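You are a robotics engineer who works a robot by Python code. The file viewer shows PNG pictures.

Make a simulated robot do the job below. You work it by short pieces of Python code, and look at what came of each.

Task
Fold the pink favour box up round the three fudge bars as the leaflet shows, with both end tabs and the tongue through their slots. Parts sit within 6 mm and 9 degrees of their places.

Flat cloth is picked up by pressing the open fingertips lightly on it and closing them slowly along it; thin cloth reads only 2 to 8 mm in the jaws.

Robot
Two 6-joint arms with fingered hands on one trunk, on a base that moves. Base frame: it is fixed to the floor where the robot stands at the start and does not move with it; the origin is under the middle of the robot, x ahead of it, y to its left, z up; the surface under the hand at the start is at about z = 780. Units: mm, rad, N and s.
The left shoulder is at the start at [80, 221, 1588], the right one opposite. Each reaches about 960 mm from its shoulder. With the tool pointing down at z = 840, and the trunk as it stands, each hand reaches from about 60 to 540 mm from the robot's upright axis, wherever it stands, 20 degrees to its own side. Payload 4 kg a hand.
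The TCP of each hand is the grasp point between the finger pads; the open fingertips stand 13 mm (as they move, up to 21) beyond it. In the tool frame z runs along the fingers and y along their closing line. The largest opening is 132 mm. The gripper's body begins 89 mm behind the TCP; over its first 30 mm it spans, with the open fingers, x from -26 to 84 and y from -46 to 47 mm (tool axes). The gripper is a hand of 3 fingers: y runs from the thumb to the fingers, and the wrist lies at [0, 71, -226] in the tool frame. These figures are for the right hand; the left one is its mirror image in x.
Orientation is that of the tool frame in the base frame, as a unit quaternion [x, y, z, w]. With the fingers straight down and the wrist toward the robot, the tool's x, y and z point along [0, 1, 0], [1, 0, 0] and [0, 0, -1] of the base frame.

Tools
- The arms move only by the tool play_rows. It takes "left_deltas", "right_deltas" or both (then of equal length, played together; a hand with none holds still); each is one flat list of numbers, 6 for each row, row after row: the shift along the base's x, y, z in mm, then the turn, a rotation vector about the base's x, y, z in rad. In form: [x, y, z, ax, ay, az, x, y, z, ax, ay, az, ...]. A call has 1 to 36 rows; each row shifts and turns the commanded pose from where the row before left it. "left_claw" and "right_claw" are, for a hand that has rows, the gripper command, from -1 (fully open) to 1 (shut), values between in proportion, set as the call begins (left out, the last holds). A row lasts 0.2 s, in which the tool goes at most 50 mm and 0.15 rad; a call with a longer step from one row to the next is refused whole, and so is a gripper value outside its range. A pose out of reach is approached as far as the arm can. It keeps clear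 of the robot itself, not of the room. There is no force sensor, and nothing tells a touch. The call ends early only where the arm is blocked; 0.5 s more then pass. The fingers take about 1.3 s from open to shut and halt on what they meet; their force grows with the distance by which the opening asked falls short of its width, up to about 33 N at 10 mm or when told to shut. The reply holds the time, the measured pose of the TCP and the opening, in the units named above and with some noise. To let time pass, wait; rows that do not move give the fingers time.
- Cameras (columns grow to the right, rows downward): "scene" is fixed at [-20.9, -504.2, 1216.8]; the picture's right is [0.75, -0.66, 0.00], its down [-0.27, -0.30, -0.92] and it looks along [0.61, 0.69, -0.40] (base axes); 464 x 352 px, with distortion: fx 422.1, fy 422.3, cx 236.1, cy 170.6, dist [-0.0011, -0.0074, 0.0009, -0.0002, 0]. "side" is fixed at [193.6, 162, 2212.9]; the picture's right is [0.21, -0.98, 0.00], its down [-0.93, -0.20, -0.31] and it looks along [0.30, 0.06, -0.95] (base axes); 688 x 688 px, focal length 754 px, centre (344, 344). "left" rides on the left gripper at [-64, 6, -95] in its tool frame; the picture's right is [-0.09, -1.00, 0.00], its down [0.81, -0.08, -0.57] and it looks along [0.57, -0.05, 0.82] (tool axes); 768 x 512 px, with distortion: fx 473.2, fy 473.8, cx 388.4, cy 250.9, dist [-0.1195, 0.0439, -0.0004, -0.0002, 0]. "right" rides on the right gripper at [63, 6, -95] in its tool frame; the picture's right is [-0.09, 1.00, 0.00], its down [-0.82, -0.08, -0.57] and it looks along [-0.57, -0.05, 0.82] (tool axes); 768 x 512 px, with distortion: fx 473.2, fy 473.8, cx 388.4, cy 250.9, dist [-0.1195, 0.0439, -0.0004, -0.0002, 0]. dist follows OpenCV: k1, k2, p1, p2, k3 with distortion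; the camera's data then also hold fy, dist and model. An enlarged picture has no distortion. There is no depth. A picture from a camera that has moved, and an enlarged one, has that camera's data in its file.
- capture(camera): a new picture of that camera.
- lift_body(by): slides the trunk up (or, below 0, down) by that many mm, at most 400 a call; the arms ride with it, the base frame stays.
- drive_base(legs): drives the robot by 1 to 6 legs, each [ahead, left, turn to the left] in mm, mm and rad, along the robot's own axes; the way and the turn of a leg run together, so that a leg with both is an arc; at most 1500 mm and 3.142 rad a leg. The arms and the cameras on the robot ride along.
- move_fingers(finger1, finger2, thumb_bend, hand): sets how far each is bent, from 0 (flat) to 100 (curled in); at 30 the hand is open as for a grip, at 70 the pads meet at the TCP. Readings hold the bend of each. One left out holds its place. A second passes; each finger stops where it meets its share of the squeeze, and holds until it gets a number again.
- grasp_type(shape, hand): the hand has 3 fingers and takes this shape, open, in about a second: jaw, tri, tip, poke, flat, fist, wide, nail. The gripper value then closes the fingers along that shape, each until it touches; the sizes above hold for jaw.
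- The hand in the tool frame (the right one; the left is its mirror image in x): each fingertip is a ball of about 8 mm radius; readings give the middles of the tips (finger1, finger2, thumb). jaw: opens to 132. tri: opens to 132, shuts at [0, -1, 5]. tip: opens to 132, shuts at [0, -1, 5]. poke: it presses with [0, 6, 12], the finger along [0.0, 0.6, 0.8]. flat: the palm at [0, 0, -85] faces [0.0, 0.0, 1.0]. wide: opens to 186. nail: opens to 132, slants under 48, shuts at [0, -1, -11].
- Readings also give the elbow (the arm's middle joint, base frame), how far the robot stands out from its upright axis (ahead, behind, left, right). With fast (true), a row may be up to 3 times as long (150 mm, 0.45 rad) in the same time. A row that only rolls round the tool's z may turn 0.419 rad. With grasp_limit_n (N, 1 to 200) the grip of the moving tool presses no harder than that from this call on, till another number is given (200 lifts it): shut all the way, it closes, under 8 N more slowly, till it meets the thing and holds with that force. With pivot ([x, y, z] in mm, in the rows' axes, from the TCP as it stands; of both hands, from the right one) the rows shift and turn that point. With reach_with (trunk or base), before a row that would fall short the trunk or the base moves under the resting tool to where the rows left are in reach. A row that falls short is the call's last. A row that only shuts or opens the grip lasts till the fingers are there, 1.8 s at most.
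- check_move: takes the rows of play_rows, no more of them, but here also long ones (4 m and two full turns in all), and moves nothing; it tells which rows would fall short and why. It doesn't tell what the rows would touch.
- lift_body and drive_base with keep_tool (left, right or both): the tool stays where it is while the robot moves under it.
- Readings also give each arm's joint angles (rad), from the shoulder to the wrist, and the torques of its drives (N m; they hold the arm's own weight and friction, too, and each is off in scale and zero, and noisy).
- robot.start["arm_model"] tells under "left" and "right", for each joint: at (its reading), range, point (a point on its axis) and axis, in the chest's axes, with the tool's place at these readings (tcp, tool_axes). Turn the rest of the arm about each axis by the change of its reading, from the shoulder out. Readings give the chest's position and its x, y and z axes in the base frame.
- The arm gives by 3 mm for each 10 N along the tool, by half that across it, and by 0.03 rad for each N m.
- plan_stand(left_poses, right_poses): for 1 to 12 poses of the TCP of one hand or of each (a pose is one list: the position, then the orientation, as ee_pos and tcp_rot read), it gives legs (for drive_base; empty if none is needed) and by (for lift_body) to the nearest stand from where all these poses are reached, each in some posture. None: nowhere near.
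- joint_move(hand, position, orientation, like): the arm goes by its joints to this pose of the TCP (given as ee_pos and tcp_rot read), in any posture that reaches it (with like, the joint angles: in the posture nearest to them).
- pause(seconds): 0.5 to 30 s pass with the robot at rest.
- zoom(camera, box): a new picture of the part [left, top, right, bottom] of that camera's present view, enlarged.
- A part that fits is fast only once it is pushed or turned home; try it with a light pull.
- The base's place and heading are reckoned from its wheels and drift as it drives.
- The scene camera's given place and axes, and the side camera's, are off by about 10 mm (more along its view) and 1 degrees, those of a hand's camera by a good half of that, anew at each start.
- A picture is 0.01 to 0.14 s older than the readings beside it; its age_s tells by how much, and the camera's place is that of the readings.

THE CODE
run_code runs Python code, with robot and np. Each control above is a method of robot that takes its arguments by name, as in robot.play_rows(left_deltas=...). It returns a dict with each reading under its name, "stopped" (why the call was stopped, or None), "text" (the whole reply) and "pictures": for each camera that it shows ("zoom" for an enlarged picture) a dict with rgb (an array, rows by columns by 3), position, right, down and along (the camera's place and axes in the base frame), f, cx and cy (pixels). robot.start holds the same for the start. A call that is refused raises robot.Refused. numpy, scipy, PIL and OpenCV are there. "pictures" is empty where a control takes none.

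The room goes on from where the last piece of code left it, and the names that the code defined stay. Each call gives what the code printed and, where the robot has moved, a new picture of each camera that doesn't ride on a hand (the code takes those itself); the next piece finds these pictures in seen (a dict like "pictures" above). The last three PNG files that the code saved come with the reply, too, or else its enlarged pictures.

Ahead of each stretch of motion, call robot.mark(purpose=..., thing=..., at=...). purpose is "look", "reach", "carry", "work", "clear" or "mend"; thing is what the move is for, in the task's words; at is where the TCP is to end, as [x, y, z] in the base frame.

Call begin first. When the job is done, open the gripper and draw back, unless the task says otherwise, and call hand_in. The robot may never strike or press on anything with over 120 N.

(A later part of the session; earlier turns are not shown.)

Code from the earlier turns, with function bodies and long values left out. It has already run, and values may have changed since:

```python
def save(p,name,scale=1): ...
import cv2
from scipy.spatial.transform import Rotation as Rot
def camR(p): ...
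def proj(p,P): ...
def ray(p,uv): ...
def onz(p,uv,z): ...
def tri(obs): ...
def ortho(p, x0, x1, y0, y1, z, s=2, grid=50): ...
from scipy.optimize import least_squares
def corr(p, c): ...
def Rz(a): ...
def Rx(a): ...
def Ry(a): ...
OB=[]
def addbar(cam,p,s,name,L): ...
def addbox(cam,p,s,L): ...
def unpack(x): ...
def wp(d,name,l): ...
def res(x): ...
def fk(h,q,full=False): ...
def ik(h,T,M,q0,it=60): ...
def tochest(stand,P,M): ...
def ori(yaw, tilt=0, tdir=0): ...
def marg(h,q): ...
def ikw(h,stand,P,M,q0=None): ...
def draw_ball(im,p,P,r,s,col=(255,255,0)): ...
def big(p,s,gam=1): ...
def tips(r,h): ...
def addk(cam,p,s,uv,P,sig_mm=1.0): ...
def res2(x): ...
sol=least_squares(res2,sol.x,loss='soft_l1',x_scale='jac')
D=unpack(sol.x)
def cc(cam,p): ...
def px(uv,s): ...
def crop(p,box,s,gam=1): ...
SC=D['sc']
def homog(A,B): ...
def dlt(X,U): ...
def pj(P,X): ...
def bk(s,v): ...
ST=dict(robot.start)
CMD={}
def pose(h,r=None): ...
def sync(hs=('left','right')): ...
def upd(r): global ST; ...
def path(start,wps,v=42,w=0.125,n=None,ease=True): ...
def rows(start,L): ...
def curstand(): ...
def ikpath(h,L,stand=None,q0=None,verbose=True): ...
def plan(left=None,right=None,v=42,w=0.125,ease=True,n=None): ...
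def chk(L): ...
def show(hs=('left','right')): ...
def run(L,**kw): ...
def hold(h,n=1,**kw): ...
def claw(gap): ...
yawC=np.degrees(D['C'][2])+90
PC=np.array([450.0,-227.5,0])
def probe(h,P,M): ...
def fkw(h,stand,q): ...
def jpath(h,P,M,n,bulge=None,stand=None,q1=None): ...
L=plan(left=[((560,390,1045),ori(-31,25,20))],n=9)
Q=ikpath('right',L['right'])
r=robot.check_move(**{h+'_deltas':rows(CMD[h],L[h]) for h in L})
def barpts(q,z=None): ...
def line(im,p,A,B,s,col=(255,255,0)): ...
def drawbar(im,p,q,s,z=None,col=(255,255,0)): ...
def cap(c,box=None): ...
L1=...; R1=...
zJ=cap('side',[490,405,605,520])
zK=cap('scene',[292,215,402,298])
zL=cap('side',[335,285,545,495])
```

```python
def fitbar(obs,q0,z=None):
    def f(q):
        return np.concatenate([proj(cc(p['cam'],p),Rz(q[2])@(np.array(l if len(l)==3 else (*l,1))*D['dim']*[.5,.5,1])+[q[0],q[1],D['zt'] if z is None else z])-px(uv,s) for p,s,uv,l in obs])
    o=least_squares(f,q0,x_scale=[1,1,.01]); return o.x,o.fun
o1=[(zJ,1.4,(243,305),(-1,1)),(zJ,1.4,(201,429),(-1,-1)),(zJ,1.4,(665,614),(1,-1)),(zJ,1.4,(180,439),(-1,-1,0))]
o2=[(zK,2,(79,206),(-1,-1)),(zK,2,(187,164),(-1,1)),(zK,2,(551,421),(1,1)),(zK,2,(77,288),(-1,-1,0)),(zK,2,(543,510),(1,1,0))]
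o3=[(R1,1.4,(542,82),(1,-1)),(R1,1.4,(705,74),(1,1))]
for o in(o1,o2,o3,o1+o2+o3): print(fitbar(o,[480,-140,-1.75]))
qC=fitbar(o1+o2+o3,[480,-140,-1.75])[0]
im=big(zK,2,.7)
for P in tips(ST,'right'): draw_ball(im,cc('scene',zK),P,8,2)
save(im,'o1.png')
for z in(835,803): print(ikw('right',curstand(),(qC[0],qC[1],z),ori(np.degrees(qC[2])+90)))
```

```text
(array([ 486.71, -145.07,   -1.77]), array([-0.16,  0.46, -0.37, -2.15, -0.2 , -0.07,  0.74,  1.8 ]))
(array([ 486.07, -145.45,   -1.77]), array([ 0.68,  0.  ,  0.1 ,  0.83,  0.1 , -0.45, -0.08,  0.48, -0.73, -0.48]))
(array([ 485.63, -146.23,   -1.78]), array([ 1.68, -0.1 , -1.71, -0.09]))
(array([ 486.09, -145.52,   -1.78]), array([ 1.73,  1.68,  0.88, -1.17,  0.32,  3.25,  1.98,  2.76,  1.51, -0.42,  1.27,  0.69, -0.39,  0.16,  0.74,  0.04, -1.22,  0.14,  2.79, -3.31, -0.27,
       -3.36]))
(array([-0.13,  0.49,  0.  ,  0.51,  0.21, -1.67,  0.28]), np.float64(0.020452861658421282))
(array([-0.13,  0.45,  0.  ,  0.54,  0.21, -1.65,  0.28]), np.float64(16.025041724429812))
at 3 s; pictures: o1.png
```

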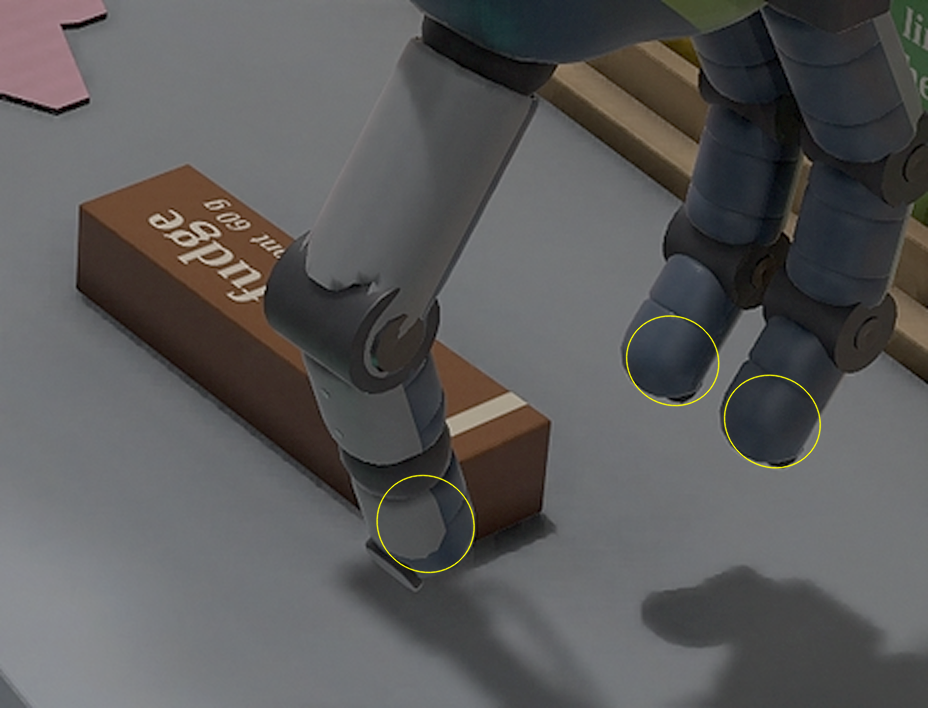

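```python
yawC=np.degrees(qC[2])+90
off=pose('right')[0]-CMD['right'][0]
# keep the commanded pose as measured
sync()
L=plan(right=[((qC[0]+1,qC[1]-0.2,835),ori(yawC))])
chk(L)
robot.mark(purpose='reach',thing='first fudge bar',at=[float(qC[0]),float(qC[1]),798])
run(L)
R2=cap('right'); im=big(R2,1.4,.7); drawbar(im,cc('right',R2),qC,1.4); save(im,'o1.png')
print(ST['chest position'])
```

```text
right n 4 ik err 0.0 q min [-0.12  0.32  0.5   0.11 -1.81  0.15] max [ 0.02  0.5   0.8   0.21 -1.67  0.28]
every row is in reach
right fingertips at the last pose, as now bent (base frame): [[523.0, -140.0, 830.0], [518.0, -163.0, 830.0], [450.0, -137.0, 831.0]]
right [ 490.2 -142.8  834.8] err [ 3.11  2.92 -0.2 ] rot err [-0.32  0.03  0.25] gap 55.3 tips [[11.3, 35.3, 5.6], [-11.8, 34.8, 4.6], [-0.1, -37.5, 3.3]] q [-0.136, 0.478, 0.0, 0.55, 0.211, -1.689, 0.293]
[4.1, -0.1, 1587.7]
at 5 s; pictures: scene, side, o1.png
```

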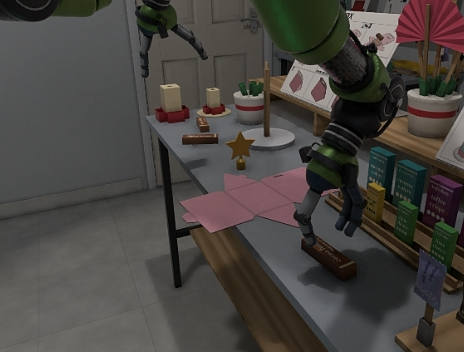

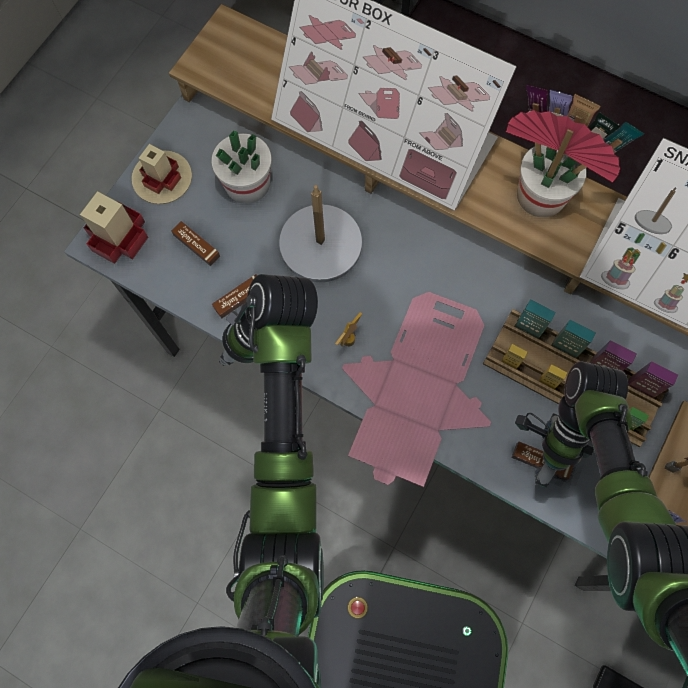

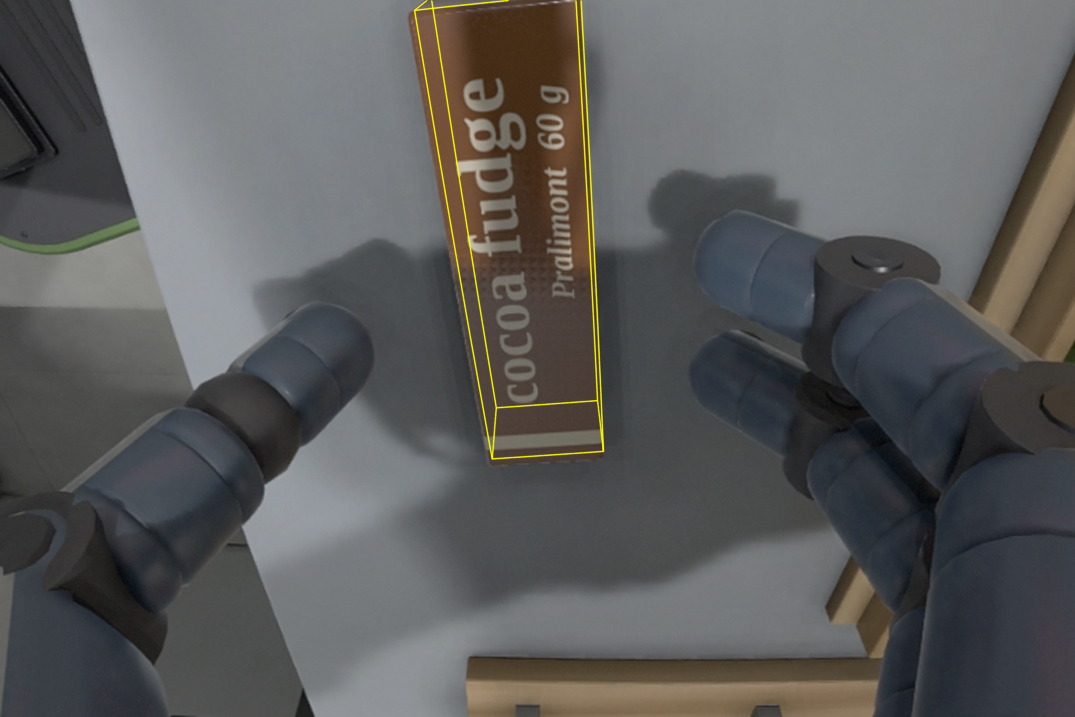

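```python
r=upd(robot.lift_body(by=-37)); print(r['stopped'],ST['chest position']); sync(); show()
hold('right',1,right_claw=1,grasp_limit_n=12)
R3=cap('right'); im=big(R3,1.4,.7); drawbar(im,cc('right',R3),qC,1.4); save(im,'o1.png')
print(ST['time_s'])
```

```text
None [5.4, 1.0, 1550.3]
left [ 557.6  388.1 1012.7] err [0. 0. 0.] rot err [0. 0. 0.] gap 131.7 tips [[-12.1, 74.0, 4.6], [12.1, 73.5, 4.6], [-0.8, -74.5, 3.9]] q [0.213, 0.197, 0.0, 1.621, -0.541, -1.892, -0.792]
right [ 490.1 -142.8  798.4] err [0. 0. 0.] rot err [0. 0. 0.] gap 55.3 tips [[11.3, 35.3, 5.6], [-11.8, 34.8, 4.6], [-0.1, -37.5, 3.3]] q [-0.134, 0.48, 0.0, 0.546, 0.211, -1.689, 0.291]
right [ 488.7 -142.5  798.4] err [-1.4  0.3  0. ] rot err [0. 0. 0.] gap 27.4 tips [[12.0, 21.1, 4.8], [-12.5, 20.6, 4.5], [0.1, -21.4, 3.6]] q [-0.134, 0.48, 0.0, 0.543, 0.211, -1.686, 0.291]
7.4
at 7 s; pictures: scene, side, o1.png
```

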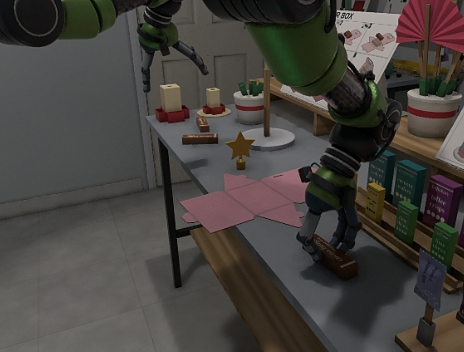

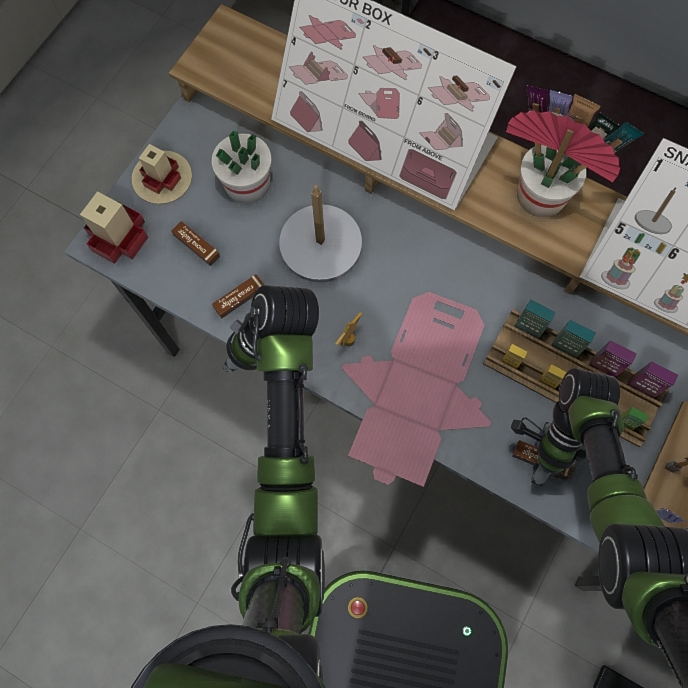

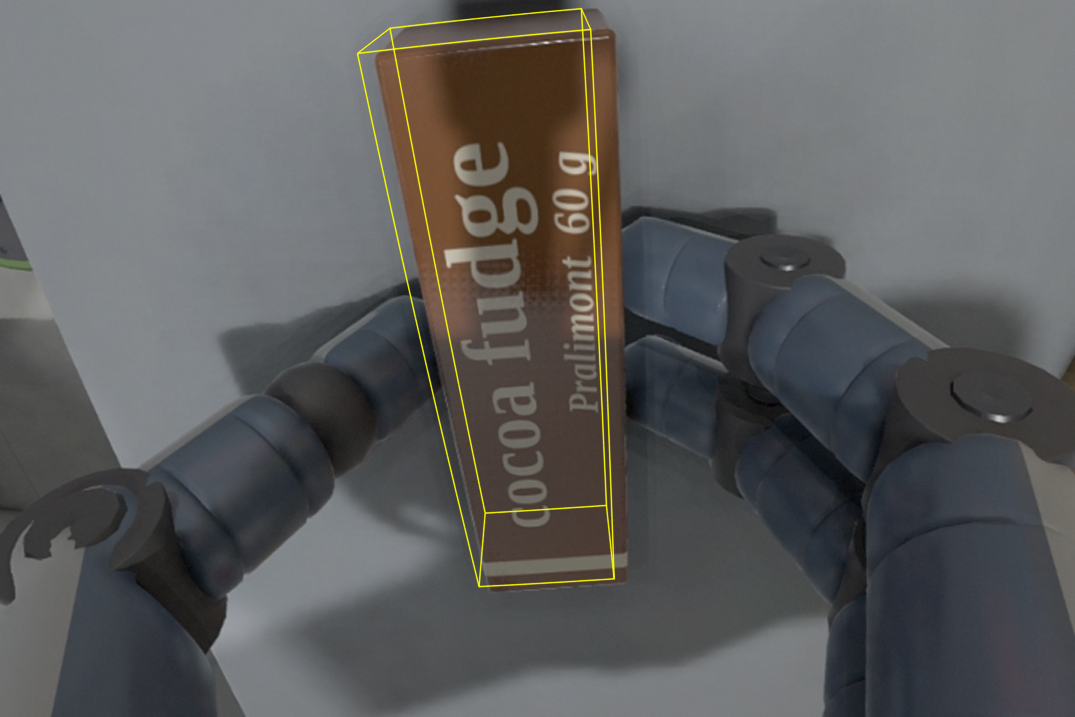

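```python
qC2,e=fitbar([(R3,1.4,(377,57),(-1,-1)),(R3,1.4,(614,34),(-1,1)),(R3,1.4,(627,583),(1,1)),(R3,1.4,(490,591),(1,-1))],qC); print(qC2,e)
p,m=pose('right'); INH=(m.T@(np.array([qC2[0],qC2[1],D['zt']])-p),m.T@Rz(qC2[2])); print(INH)
sync()
L=plan(right=[((488,-138,840),ori(-11,1,0)),((486,-70,880),ori(-5,3,0)),((484,0,892),ori(0))])
chk(L)
robot.mark(purpose='carry',thing='first fudge bar',at=[552,110,801])
run(L)
r=upd(robot.drive_base(legs=[[58.4,207.9,-0.193]])); print(r['stopped'],ST['robot x, y, heading'],ST['chest position']); sync(); show()
R4=cap('right'); L4=cap('left')
```

```text
[ 488.45 -146.91   -1.78] [ 1.52  0.5  -1.32  0.64 -0.94 -2.12  0.64 -2.17]
(array([-4.27,  0.64, 18.21]), array([[-1.  , -0.01, -0.01],
       [-0.01,  1.  ,  0.  ],
       [ 0.01,  0.  , -1.  ]]))
right n 6 ik err 0.0 q min [-0.43  0.32  0.75  0.22 -1.99  0.31] max [-0.14  0.45  1.05  0.3  -1.81  0.46]
every row is in reach
right fingertips at the last pose, as now bent (base frame): [[505.0, 11.0, 887.0], [505.0, -13.0, 887.0], [463.0, 0.0, 889.0]]
right [483.7  -0.4 892.8] err [-0.3 -0.4  0.8] rot err [ 0.16  0.16 -0.16] gap 27.4 tips [[12.0, 21.1, 4.8], [-12.5, 20.6, 4.5], [0.1, -21.4, 3.6]] q [-0.433, 0.435, 0.0, 0.93, 0.305, -1.997, 0.473]
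None [82.9, 201.2, -0.199] [90.4, 211.4, 1549.4]
left [ 705.7  477.1 1008.9] err [0. 0. 0.] rot err [0. 0. 0.] gap 131.7 tips [[-12.1, 74.0, 4.6], [12.1, 73.5, 4.6], [-0.8, -74.5, 3.9]] q [0.208, 0.195, 0.0, 1.625, -0.543, -1.895, -0.787]
right [556.7 108.9 892.2] err [0. 0. 0.] rot err [0. 0. 0.] gap 27.4 tips [[12.0, 21.1, 4.8], [-12.5, 20.6, 4.5], [0.1, -21.4, 3.6]] q [-0.428, 0.429, 0.0, 0.941, 0.305, -2.0, 0.468]
at 11 s; pictures: scene, side
```

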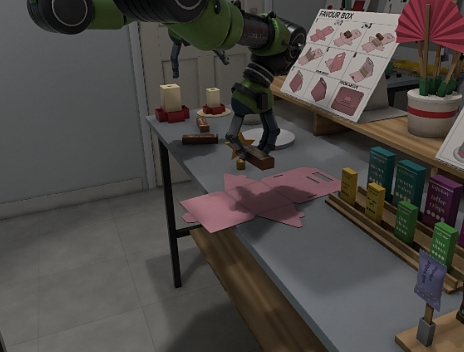

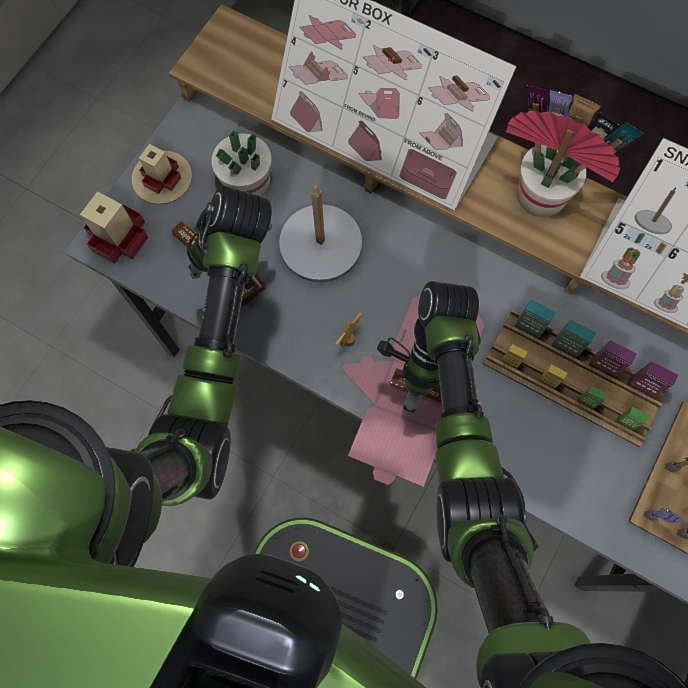

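```python
TH=1.5 # card thickness guess
def mir(L): return [(u,-v) for u,v in L]
_bk=[(50.5,66),(62.6,76.8),(187,76.8),(212.2,51.6)]; _fr=[(-50.5,66),(-62.7,76.7),(-161.2,76.7),(-161.2,21.2)]
_tg=[(-161.2,21.2),(-170.7,21.2),(-182.9,14)]
_tr=[(48.8,66),(31.4,101.4),(35.2,103.5),(40.5,110.6),(33.3,124.9),(24.4,125.2),(20.5,123.1),(4.8,153.8),(-4.8,153.8),(-48.8,66)]
def rect(a,b,c,d): return [(a,c),(b,c),(b,d),(a,d),(a,c)]
POLY={'base':[rect(-50.5,50.5,-66,66)],'back':[_bk+mir(_bk)[::-1],rect(181,200.2,-30.2,30.2),rect(155.2,163.4,-22.7,22.7),rect(89.5,116.9,63.1,68.4),rect(89.5,116.9,-63.1,-68.4)],
 'front':[_fr,mir(_fr)],'tongue':[_tg+mir(_tg)[::-1]],'L':[_tr],'R':[mir(_tr)]}
HB,HV,HT=50.5*SC,66*SC,161.2*SC
def fold(part,X,A):
    # X: flat coords (u,v,w), w from the card's mid-plane; A: dict of angles in deg
    X=np.array(X,float); a=lambda k:np.radians(A.get(k,0))
    def about(X,c,R): return (X-c)@R.T+c
    if part=='back': return about(X,[HB,0,0],Ry(-a('back')))
    if part=='tongue': X=about(X,[-HT,0,0],Ry(a('tongue'))); part='front'
    if part=='front': return about(X,[-HB,0,0],Ry(a('front')))
    if part=='L': return about(X,[0,HV,0],Rx(a('L')))
    if part=='R': return about(X,[0,-HV,0],Rx(-a('R')))
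    return X
BX=dict(x=D['box'][0],y=D['box'][1],th=D['box'][2],z=D['zt']+1.0)
def b2w(X,B=None):
    B=B or BX; return np.array(X,float)@(Rz(B['th'])@Ry(B.get('pitch',0))@Rx(B.get('roll',0))).T+[B['x'],B['y'],B['z']]
def w2b(X,B=None):
    B=B or BX; return (np.array(X,float)-[B['x'],B['y'],B['z']])@(Rz(B['th'])@Ry(B.get('pitch',0))@Rx(B.get('roll',0)))
def drawbox(im,p,s,B=None,w=TH/2,col=(255,255,0),parts=None):
    B=B or BX
    for part,Ls in POLY.items():
        if parts and part not in parts: continue
        for Lp in Ls:
            W=b2w(fold(part,np.c_[np.array(Lp)*SC,np.full(len(Lp),w)],B),B)
            for i in range(len(W)-1): line(im,p,W[i],W[i+1],s,col)
im=big(R4,1.4,.7); drawbox(im,cc('right',R4),1.4); save(im,'o1.png')
im=big(L4,1.4,.7); drawbar(im,cc('left',L4),D['A'],1.4);drawbar(im,cc('left',L4),D['B'],1.4); save(im,'o2.png')
z=cap('scene',[205,95,315,178]); im=big(z,2,.7); drawbox(im,cc('scene',z),2)
for P in tips(ST,'right'): draw_ball(im,cc('scene',z),P,8,2)
save(im,'o3.png')
```

```text
at 11 s; pictures: o1.png, o2.png, o3.png
```

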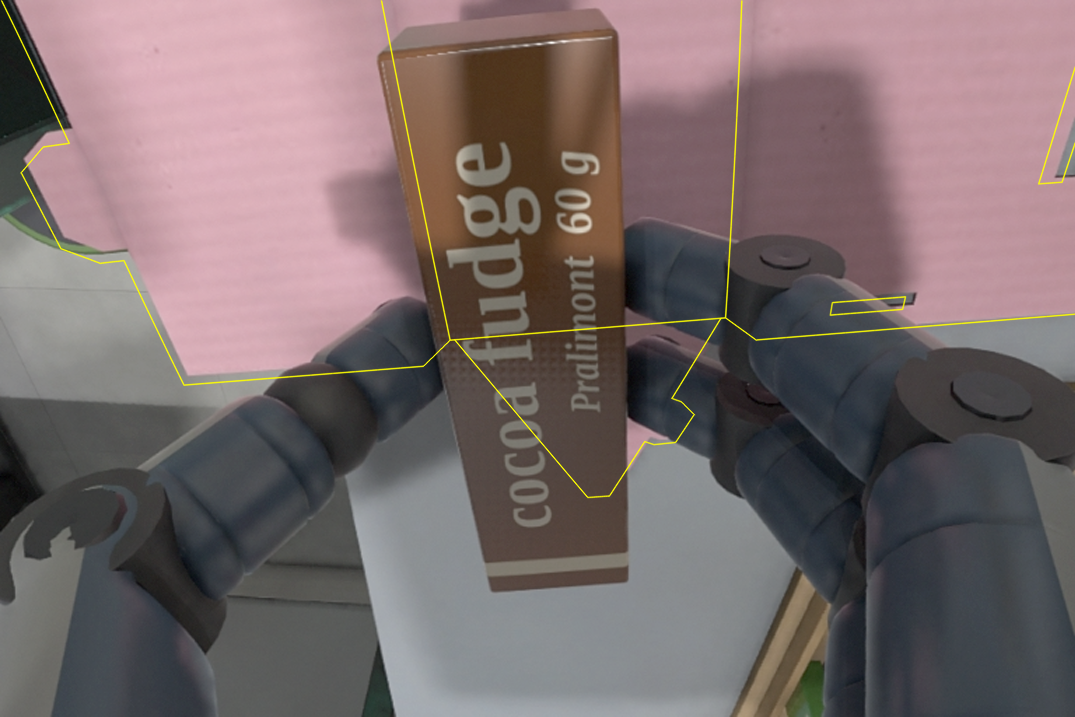

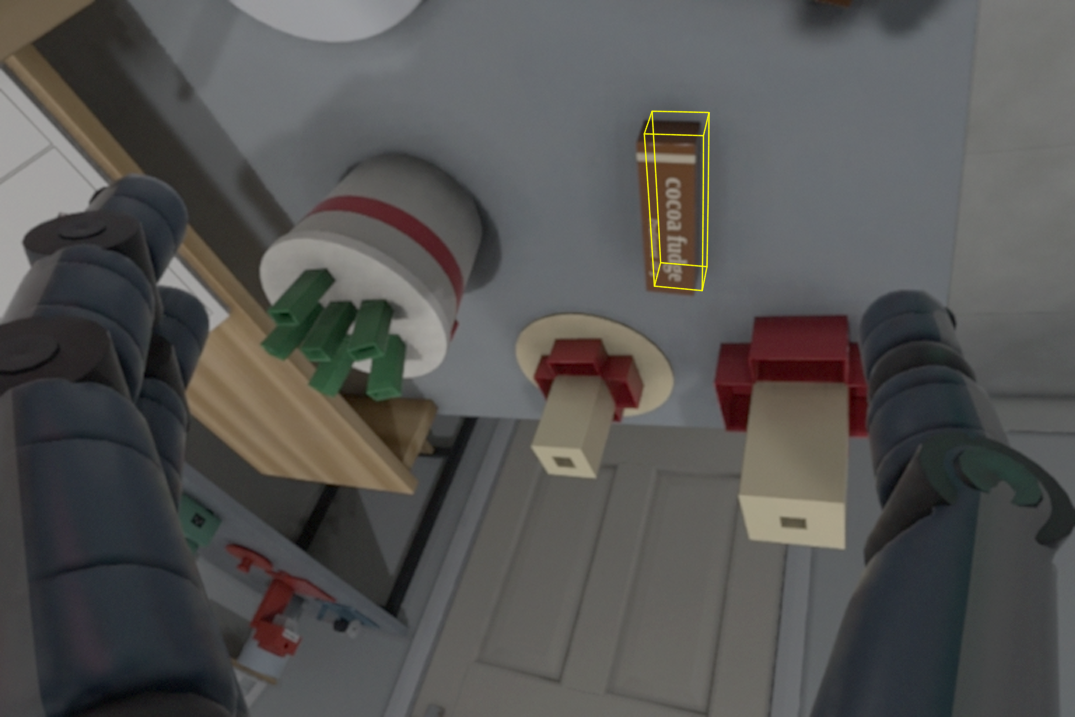

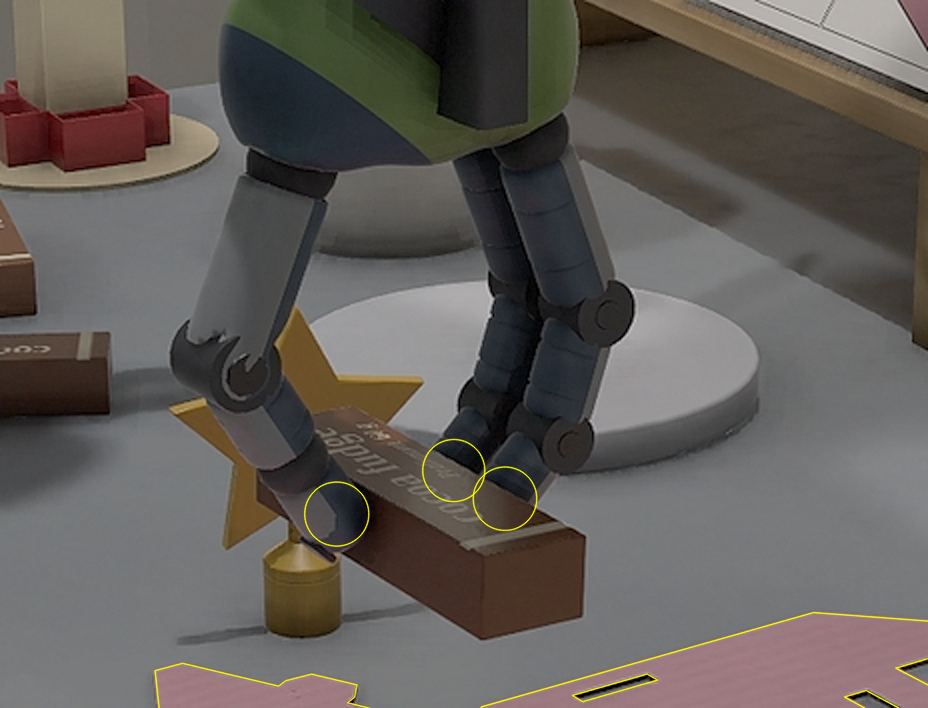

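```python
zs4=z
OB2=[]
def add2(p,s,name,L):
    for uv,l in L: OB2.append((p['cam'],p,px(uv,s),name,np.array(l,float)))
add2(R4,1.4,'box',[((188,375),(-161.2,-76.7,2)),((128,249),(-161.2,-21.2,2)),((70,128),(-161.2,21.2,2)),((916,293),(116.9,-63.1,2)),((914,304),(116.9,-68.4,2)),((1056,177),(155.2,-22.7,2)),((25,159),(-182.9,14,2))])
add2(L4,1.4,'B',[((637,141),(1,1,1)),((696,141),(1,-1,1)),((695,294),(-1,-1,1)),((646,291),(-1,1,1)),((644,120),(1,1,0)),((700,121),(1,-1,0))])
n0=len(OB)
addbar('left',L1,1.4,'A',[((463,100),(1,-1)),((458,139),(1,1)),((617,199),(-1,1)),((638,146),(-1,-1,0)),((476,83),(1,-1,0))])
# the moved bar (pose qC) and the held bar
OC=[(p['cam'],p,px(uv,s),np.array(l if len(l)==3 else (*l,1),float)) for p,s,uv,l in o1+o2+o3+[(R2,1.4,(409,14),(-1,-1)),(R2,1.4,(603,459),(1,1)),(R2,1.4,(489,465),(1,-1))]]
OH=[(p['cam'],p,px(uv,s),np.array(l if len(l)==3 else (*l,1),float)) for p,s,uv,l in [(R4,1.4,(377,57),(-1,-1)),(R4,1.4,(616,34),(-1,1)),(R4,1.4,(629,581),(1,1)),(R4,1.4,(490,591),(1,-1)),(R4,1.4,(403,27),(-1,-1,0)),(R4,1.4,(599,8),(-1,1,0)),(zs4,2,(483,554),(1,-1)),(zs4,2,(585,533),(1,1)),(zs4,2,(481,640),(1,-1,0)),(zs4,2,(583,615),(1,1,0))]]
OG=[(px(uv,1.4),np.array((*l,1),float)) for uv,l in [((377,57),(-1,-1)),((614,34),(-1,1)),((627,583),(1,1)),((490,591),(1,-1))]]
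def moved(p,o):
    # picture given in the odometry frame -> start frame
    R=Rz(o[2]); q=dict(p); c=np.array([80,200,0.]); q['position']=R@(p['position']-c)+c+[o[0],o[1],0]
    for k in('right','down','along'): q[k]=R@p[k]
    return q
def res3(x):
    d=unpack(x); r=list(res2(x[:41])); o=x[41:44]; qc=x[44:47]; qh=x[47:53]; qg=x[53:56]
    bl=lambda l:l*d['dim']*[.5,.5,1]
    for cam,p,uv,name,l in OB2: r+=list(proj(corr(moved(p,o),d[cam]),wp(d,name,l))-uv)
    for cam,p,uv,l in OC: r+=list(proj(corr(p,d[cam]),Rz(qc[2])@bl(l)+[qc[0],qc[1],d['zt']])-uv)
    for cam,p,uv,l in OH: r+=list(proj(corr(moved(p,o) if cam=='right' else p,d[cam]),Rot.from_rotvec(qh[3:]).as_matrix()@bl(l)+qh[:3])-uv)
    for uv,l in OG: r+=list(proj(corr(R3,d['right']),Rz(qg[2])@bl(l)+[qg[0],qg[1],d['zt']])-uv)
    return np.array(r)
x1=np.r_[sol.x,0,0,0,qC,556,105,874,0,0,-1.78,qC2]
sol3=least_squares(res3,x1,loss='soft_l1',x_scale='jac'); D3=unpack(sol3.x)
np.set_printoptions(precision=3)
for k in D3: print(k,D3[k])
print(sol3.x[41:]); print(np.sqrt(np.diag(np.linalg.inv(sol3.jac.T@sol3.jac)))[39:44]); print(np.std(sol3.fun),np.abs(sol3.fun).max())
np.set_printoptions(precision=2)
```

```text
side [-1.227  3.753 17.186  0.     0.002 -0.014]
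scene [-5.07  -4.174  2.641  0.005  0.01  -0.025]
left [ 0.335  4.937 -9.361 -0.005 -0.009 -0.008]
right [ 1.908 -1.297  3.223 -0.012 -0.002  0.006]
A [694.928 487.097  -0.729]
B [790.656 601.298  -2.087]
C [ 447.97  -232.849   -1.749]
box [566.218 106.366  -0.193]
dim [106.955  29.149  20.993]
zt 780.6219149147788
sc 0.9859737423054408
[  -4.856   -4.414    0.003  485.269 -146.094   -1.772  551.583  103.256  875.791   -0.006    0.035   -1.768  488.745 -147.005   -1.777]
[0.614 0.001 0.385 0.569 0.001]
0.7465946695693398 3.227145448536362
at 11 s; pictures: none, as the robot has not moved
```

```python
D=D3; SC=D['sc']; HB,HV,HT=50.5*SC,66*SC,161.2*SC
ODO=sol3.x[41:44].copy(); _c=np.array([80,200,0.])
def s2o(P): return Rz(-ODO[2])@(np.array(P,float)-_c-[ODO[0],ODO[1],0])+_c
def cc(cam,p=None):
    if p is None: p=cam; cam=p['cam']
    q=corr(p,D[cam])
    if cam in('side','scene'):
        q['position']=s2o(q['position'])
        for k in('right','down','along'): q[k]=Rz(-ODO[2])@q[k]
    return q
def q2o(q): P=s2o([q[0],q[1],0]); return np.array([P[0],P[1],q[2]-ODO[2]])
qA,qB,qb=q2o(D['A']),q2o(D['B']),q2o(D['box']); BX=dict(x=qb[0],y=qb[1],th=qb[2],z=D['zt']+1.0); ZT=D['zt']
print(qA,qB,BX)
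qh=sol3.x[47:53]; p,m=pose('right'); INH=(m.T@(s2o(qh[:3])-p),m.T@Rz(-ODO[2])@Rot.from_rotvec(qh[3:]).as_matrix()); print(INH)
def placepose(INH,u,v,zb,flip=-1):
    Mb=Rz(BX['th']+flip*np.pi/2); M=Mb@INH[1].T; P=b2w([u,v,0]); P[2]=zb
    return P-M@INH[0],M
Pp,Mp=placepose(INH,-15.5,0,ZT+TH+.5); print(Pp,Mp)
for zc in (1475,1465,1455):
    st=curstand()[:3]+(zc,)
    print(zc,ikw('right',st,Pp,Mp),ikw('left',st,(qB[0],qB[1],799),ori(np.degrees(qB[2]),10,np.degrees(qB[2])+90)))
```

```text
[700.67 489.62  -0.73] [796.75 603.53  -2.09] {'x': np.float64(570.8003680699944), 'y': np.float64(109.28334294655824), 'th': np.float64(-0.19586116889467642), 'z': np.float64(781.6219149147788)}
(array([-2.71,  0.07, 16.41]), array([[-1.  ,  0.  , -0.02],
       [ 0.  ,  1.  ,  0.02],
       [ 0.02,  0.02, -1.  ]]))
[555.75 115.32 798.98] [[ 0.2   0.98  0.02]
 [ 0.98 -0.2  -0.02]
 [-0.02  0.02 -1.  ]]
1475 (array([-0.47,  0.46,  0.  ,  0.82,  0.29, -1.9 ,  0.48]), np.float64(0.0020707313222807842)) (array([ 0.5 ,  0.61,  0.  ,  0.56, -0.63, -0.63, -1.91]), np.float64(0.03447515977960945))
1465 (array([-0.47,  0.45,  0.  ,  0.88,  0.3 , -1.94,  0.49]), np.float64(0.0013533403941716848)) (array([ 0.5 ,  0.57,  0.  ,  0.65, -0.58, -0.67, -1.97]), np.float64(0.014594078747774672))
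1455 (array([-0.47,  0.43,  0.  ,  0.93,  0.3 , -1.98,  0.51]), np.float64(0.0010323889307114263)) (array([ 0.5 ,  0.55,  0.  ,  0.72, -0.55, -0.72, -2.01]), np.float64(0.009458130486515467))
at 11 s; pictures: none, as the robot has not moved
```

```python
robot.mark(purpose='carry',thing='first fudge bar',at=[float(x) for x in Pp])
r=upd(robot.lift_body(by=-78)); print(r['stopped'],ST['chest position']); sync(); show()
R5=cap('right'); im=big(R5,1.4,.7); drawbox(im,cc(R5),1.4); save(im,'o1.png')
z=cap('scene',[205,135,315,218]); im=big(z,2,.7); drawbox(im,cc(z),2)
def drawheld(im,p,h,INH,s):
    P,M=pose(h); B=(barpts((0,0,0),0)@INH[1].T+INH[0])@M.T+P
    for i in range(4):
        for a,b in((i,(i+1)%4),(4+i,4+(i+1)%4),(i,i+4)): line(im,p,B[a],B[b],s,(0,255,255))
drawheld(im,cc(z),'right',INH,2); save(im,'o2.png')
```

```text
None [85.0, 202.2, 1472.6]
left [705.4 474.9 933.6] err [0. 0. 0.] rot err [0. 0. 0.] gap 131.7 tips [[-12.1, 74.0, 4.6], [12.1, 73.5, 4.6], [-0.8, -74.5, 3.9]] q [0.215, 0.199, 0.0, 1.618, -0.541, -1.89, -0.792]
right [555.3 106.8 814.5] err [0. 0. 0.] rot err [0. 0. 0.] gap 26.7 tips [[12.0, 21.1, 4.8], [-12.5, 20.6, 4.5], [-0.6, -21.7, 4.3]] q [-0.433, 0.433, 0.0, 0.934, 0.307, -1.997, 0.471]
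at 12 s; pictures: scene, side, o1.png, o2.png
```

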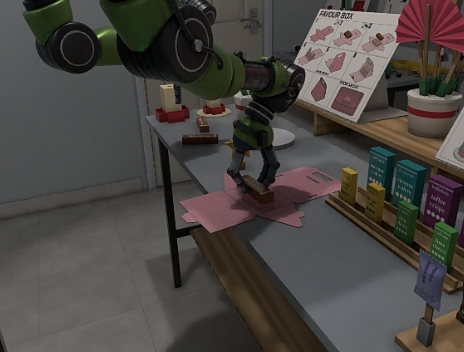

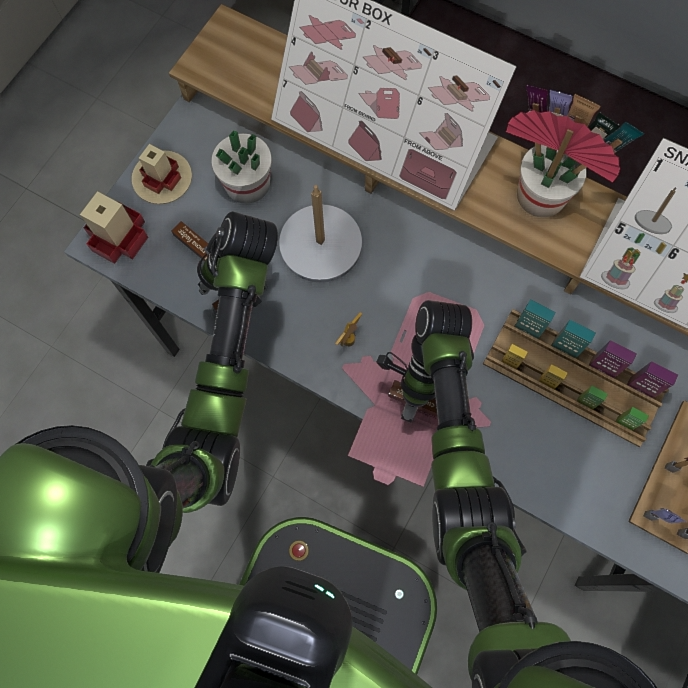

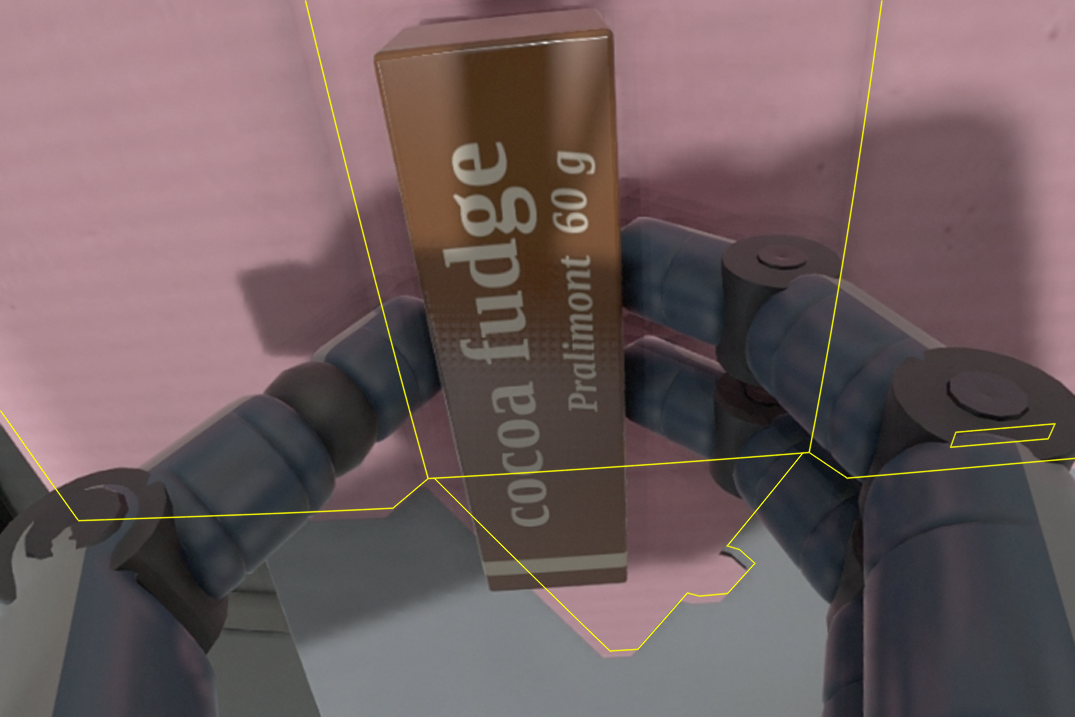

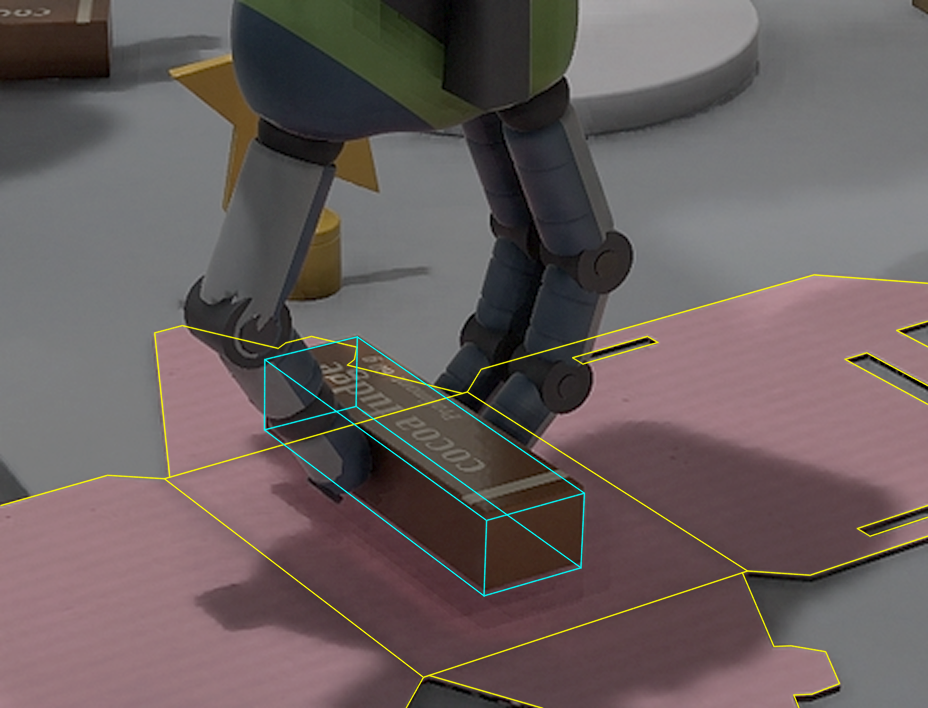

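```python
Pp2=np.array([Pp[0]-1.0,Pp[1]-1.0,800.0]); Mp2=ori(np.degrees(BX['th']))
yA=np.degrees(qA[2]); MA=ori(yA,10,yA+90)
def endgrip(q,M,zc):
    # TCP so that the middle between the tip balls is over the bar's middle, at height zc
    return np.array([q[0],q[1],zc])-M@np.array([0,-0.3,4.6])
PA=endgrip(qA,MA,ZT+12.5)
L=plan(right=[((Pp2[0],Pp2[1],806),Mp2),(Pp2,Mp2)],left=[(PA+[0,0,38],MA)],n=5); chk(L)
run(L)
R6=cap('right'); im=big(R6,1.4,.7); drawbox(im,cc(R6),1.4); save(im,'o1.png')
L6=cap('left'); im=big(L6,1.4,.7); drawbar(im,cc(L6),qA,1.4);drawbar(im,cc(L6),qB,1.4); save(im,'o2.png')
z=cap('scene',[205,150,315,233]); im=big(z,2,.7); drawbox(im,cc(z),2)
drawbar(im,cc(z),(*b2w([-15.5,0,0])[:2],BX['th']-np.pi/2),2,ZT+TH,(0,255,255)); save(im,'o3.png')
```

```text
left n 5 ik err 0.0 q min [ 0.22  0.22  1.   -0.59 -1.88 -0.79] max [ 0.22  0.42  1.54 -0.55 -1.83 -0.73]
right n 5 ik err 0.0 q min [-0.46  0.44  0.82  0.31 -1.98  0.47] max [-0.45  0.47  0.9   0.31 -1.92  0.48]
every row is in reach
left fingertips at the last pose, as now bent (base frame): [[748.0, 430.0, 829.0], [764.0, 447.0, 833.0], [645.0, 538.0, 831.0]]
right fingertips at the last pose, as now bent (base frame): [[578.0, 122.0, 795.0], [573.0, 98.0, 795.0], [534.0, 118.0, 796.0]]
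left [700.  489.3 836.5] err [-0.36  0.47  0.85] rot err [-0.12 -0.09 -0.32] gap 131.7 tips [[-12.1, 74.0, 4.6], [12.1, 73.5, 4.6], [-0.8, -74.5, 3.9]] q [0.215, 0.41, 0.0, 1.026, -0.59, -1.843, -0.731]
right [553.2 114.9 800.2] err [-1.55  0.58  0.2 ] rot err [0.1  0.23 0.19] gap 26.7 tips [[12.0, 21.1, 4.8], [-12.5, 20.6, 4.5], [-0.6, -21.7, 4.3]] q [-0.449, 0.457, 0.0, 0.85, 0.304, -1.939, 0.459]
at 14 s; pictures: scene, side, o1.png, o2.png, o3.png
```

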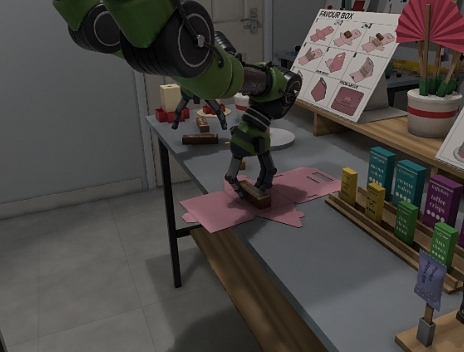

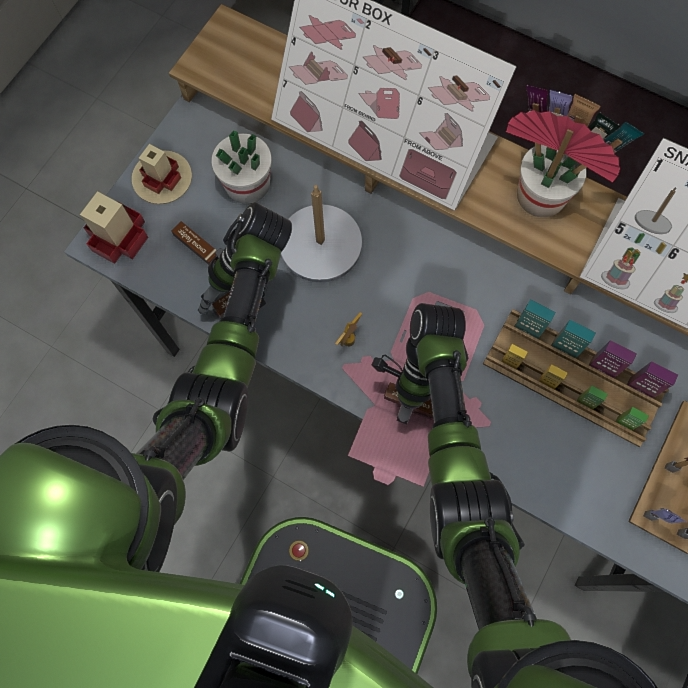

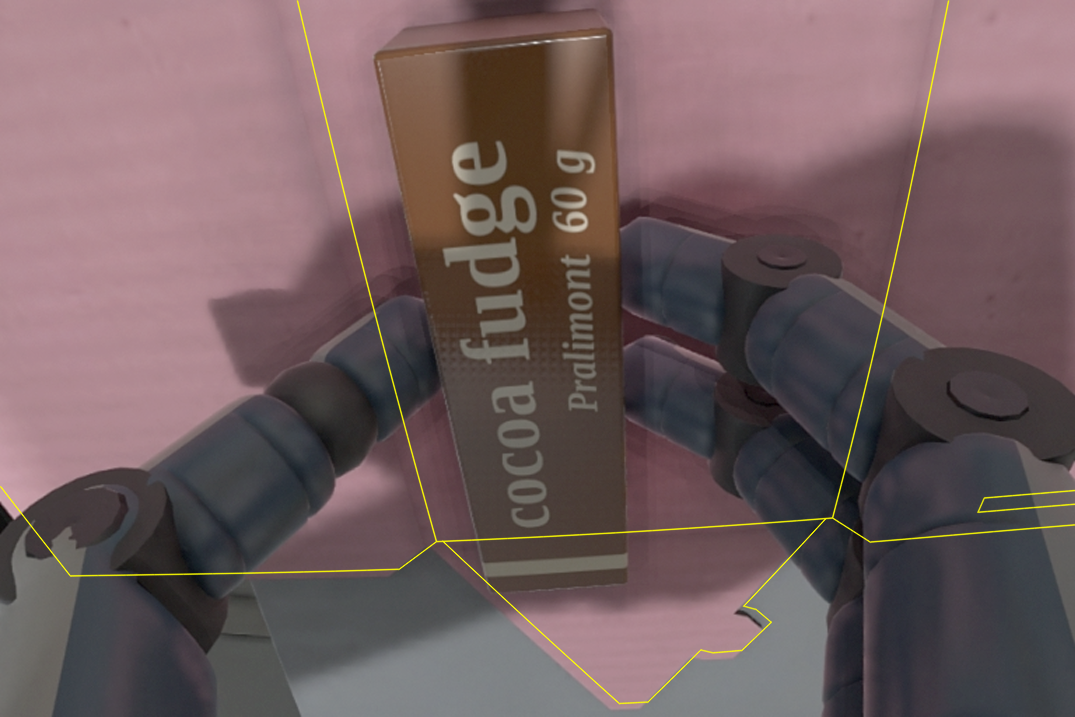

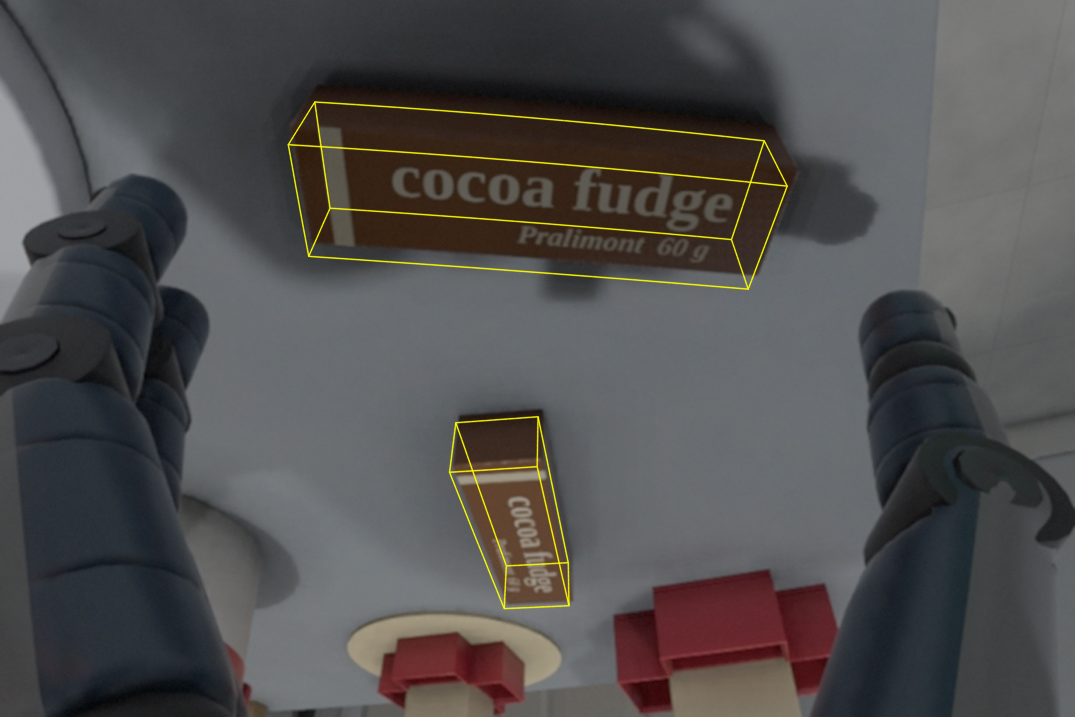

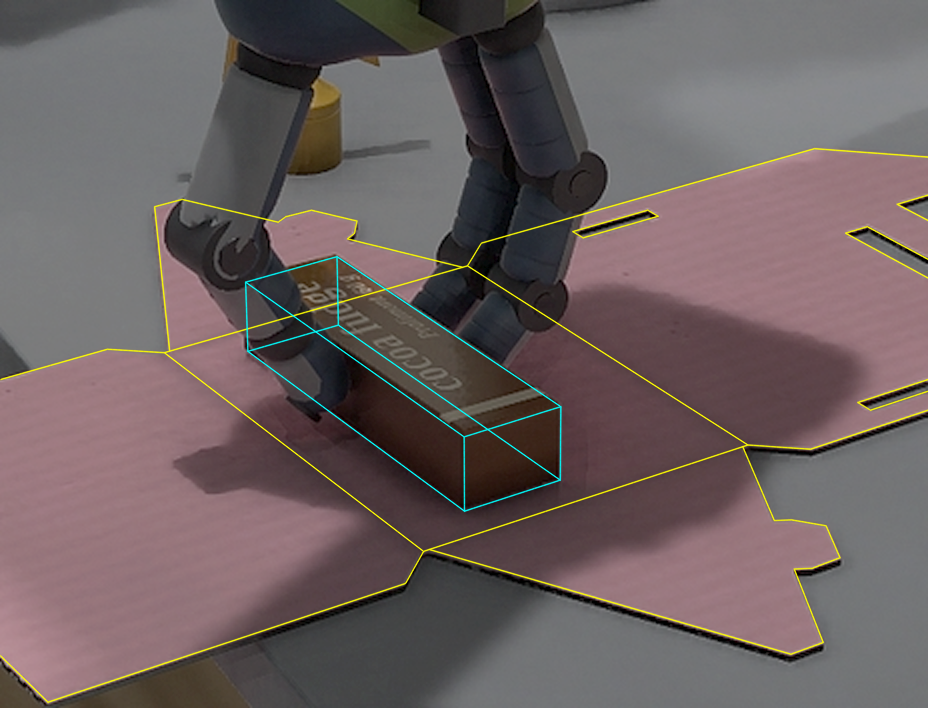

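```python
zA6=cap('left',[190,40,590,220]); save(big(zA6,1.5,.45),'o1.png')
zB6=cap('left',[280,280,450,450]); save(big(zB6,1.5,.5),'o2.png')
z=cap('scene',[165,85,245,155]); im=big(z,2,.6); drawbar(im,cc(z),qA,2)
for P in tips(ST,'left'): draw_ball(im,cc(z),P,8,2)
save(im,'o3.png'); zS6=z
```

```text
at 14 s; pictures: o1.png, o2.png, o3.png
```

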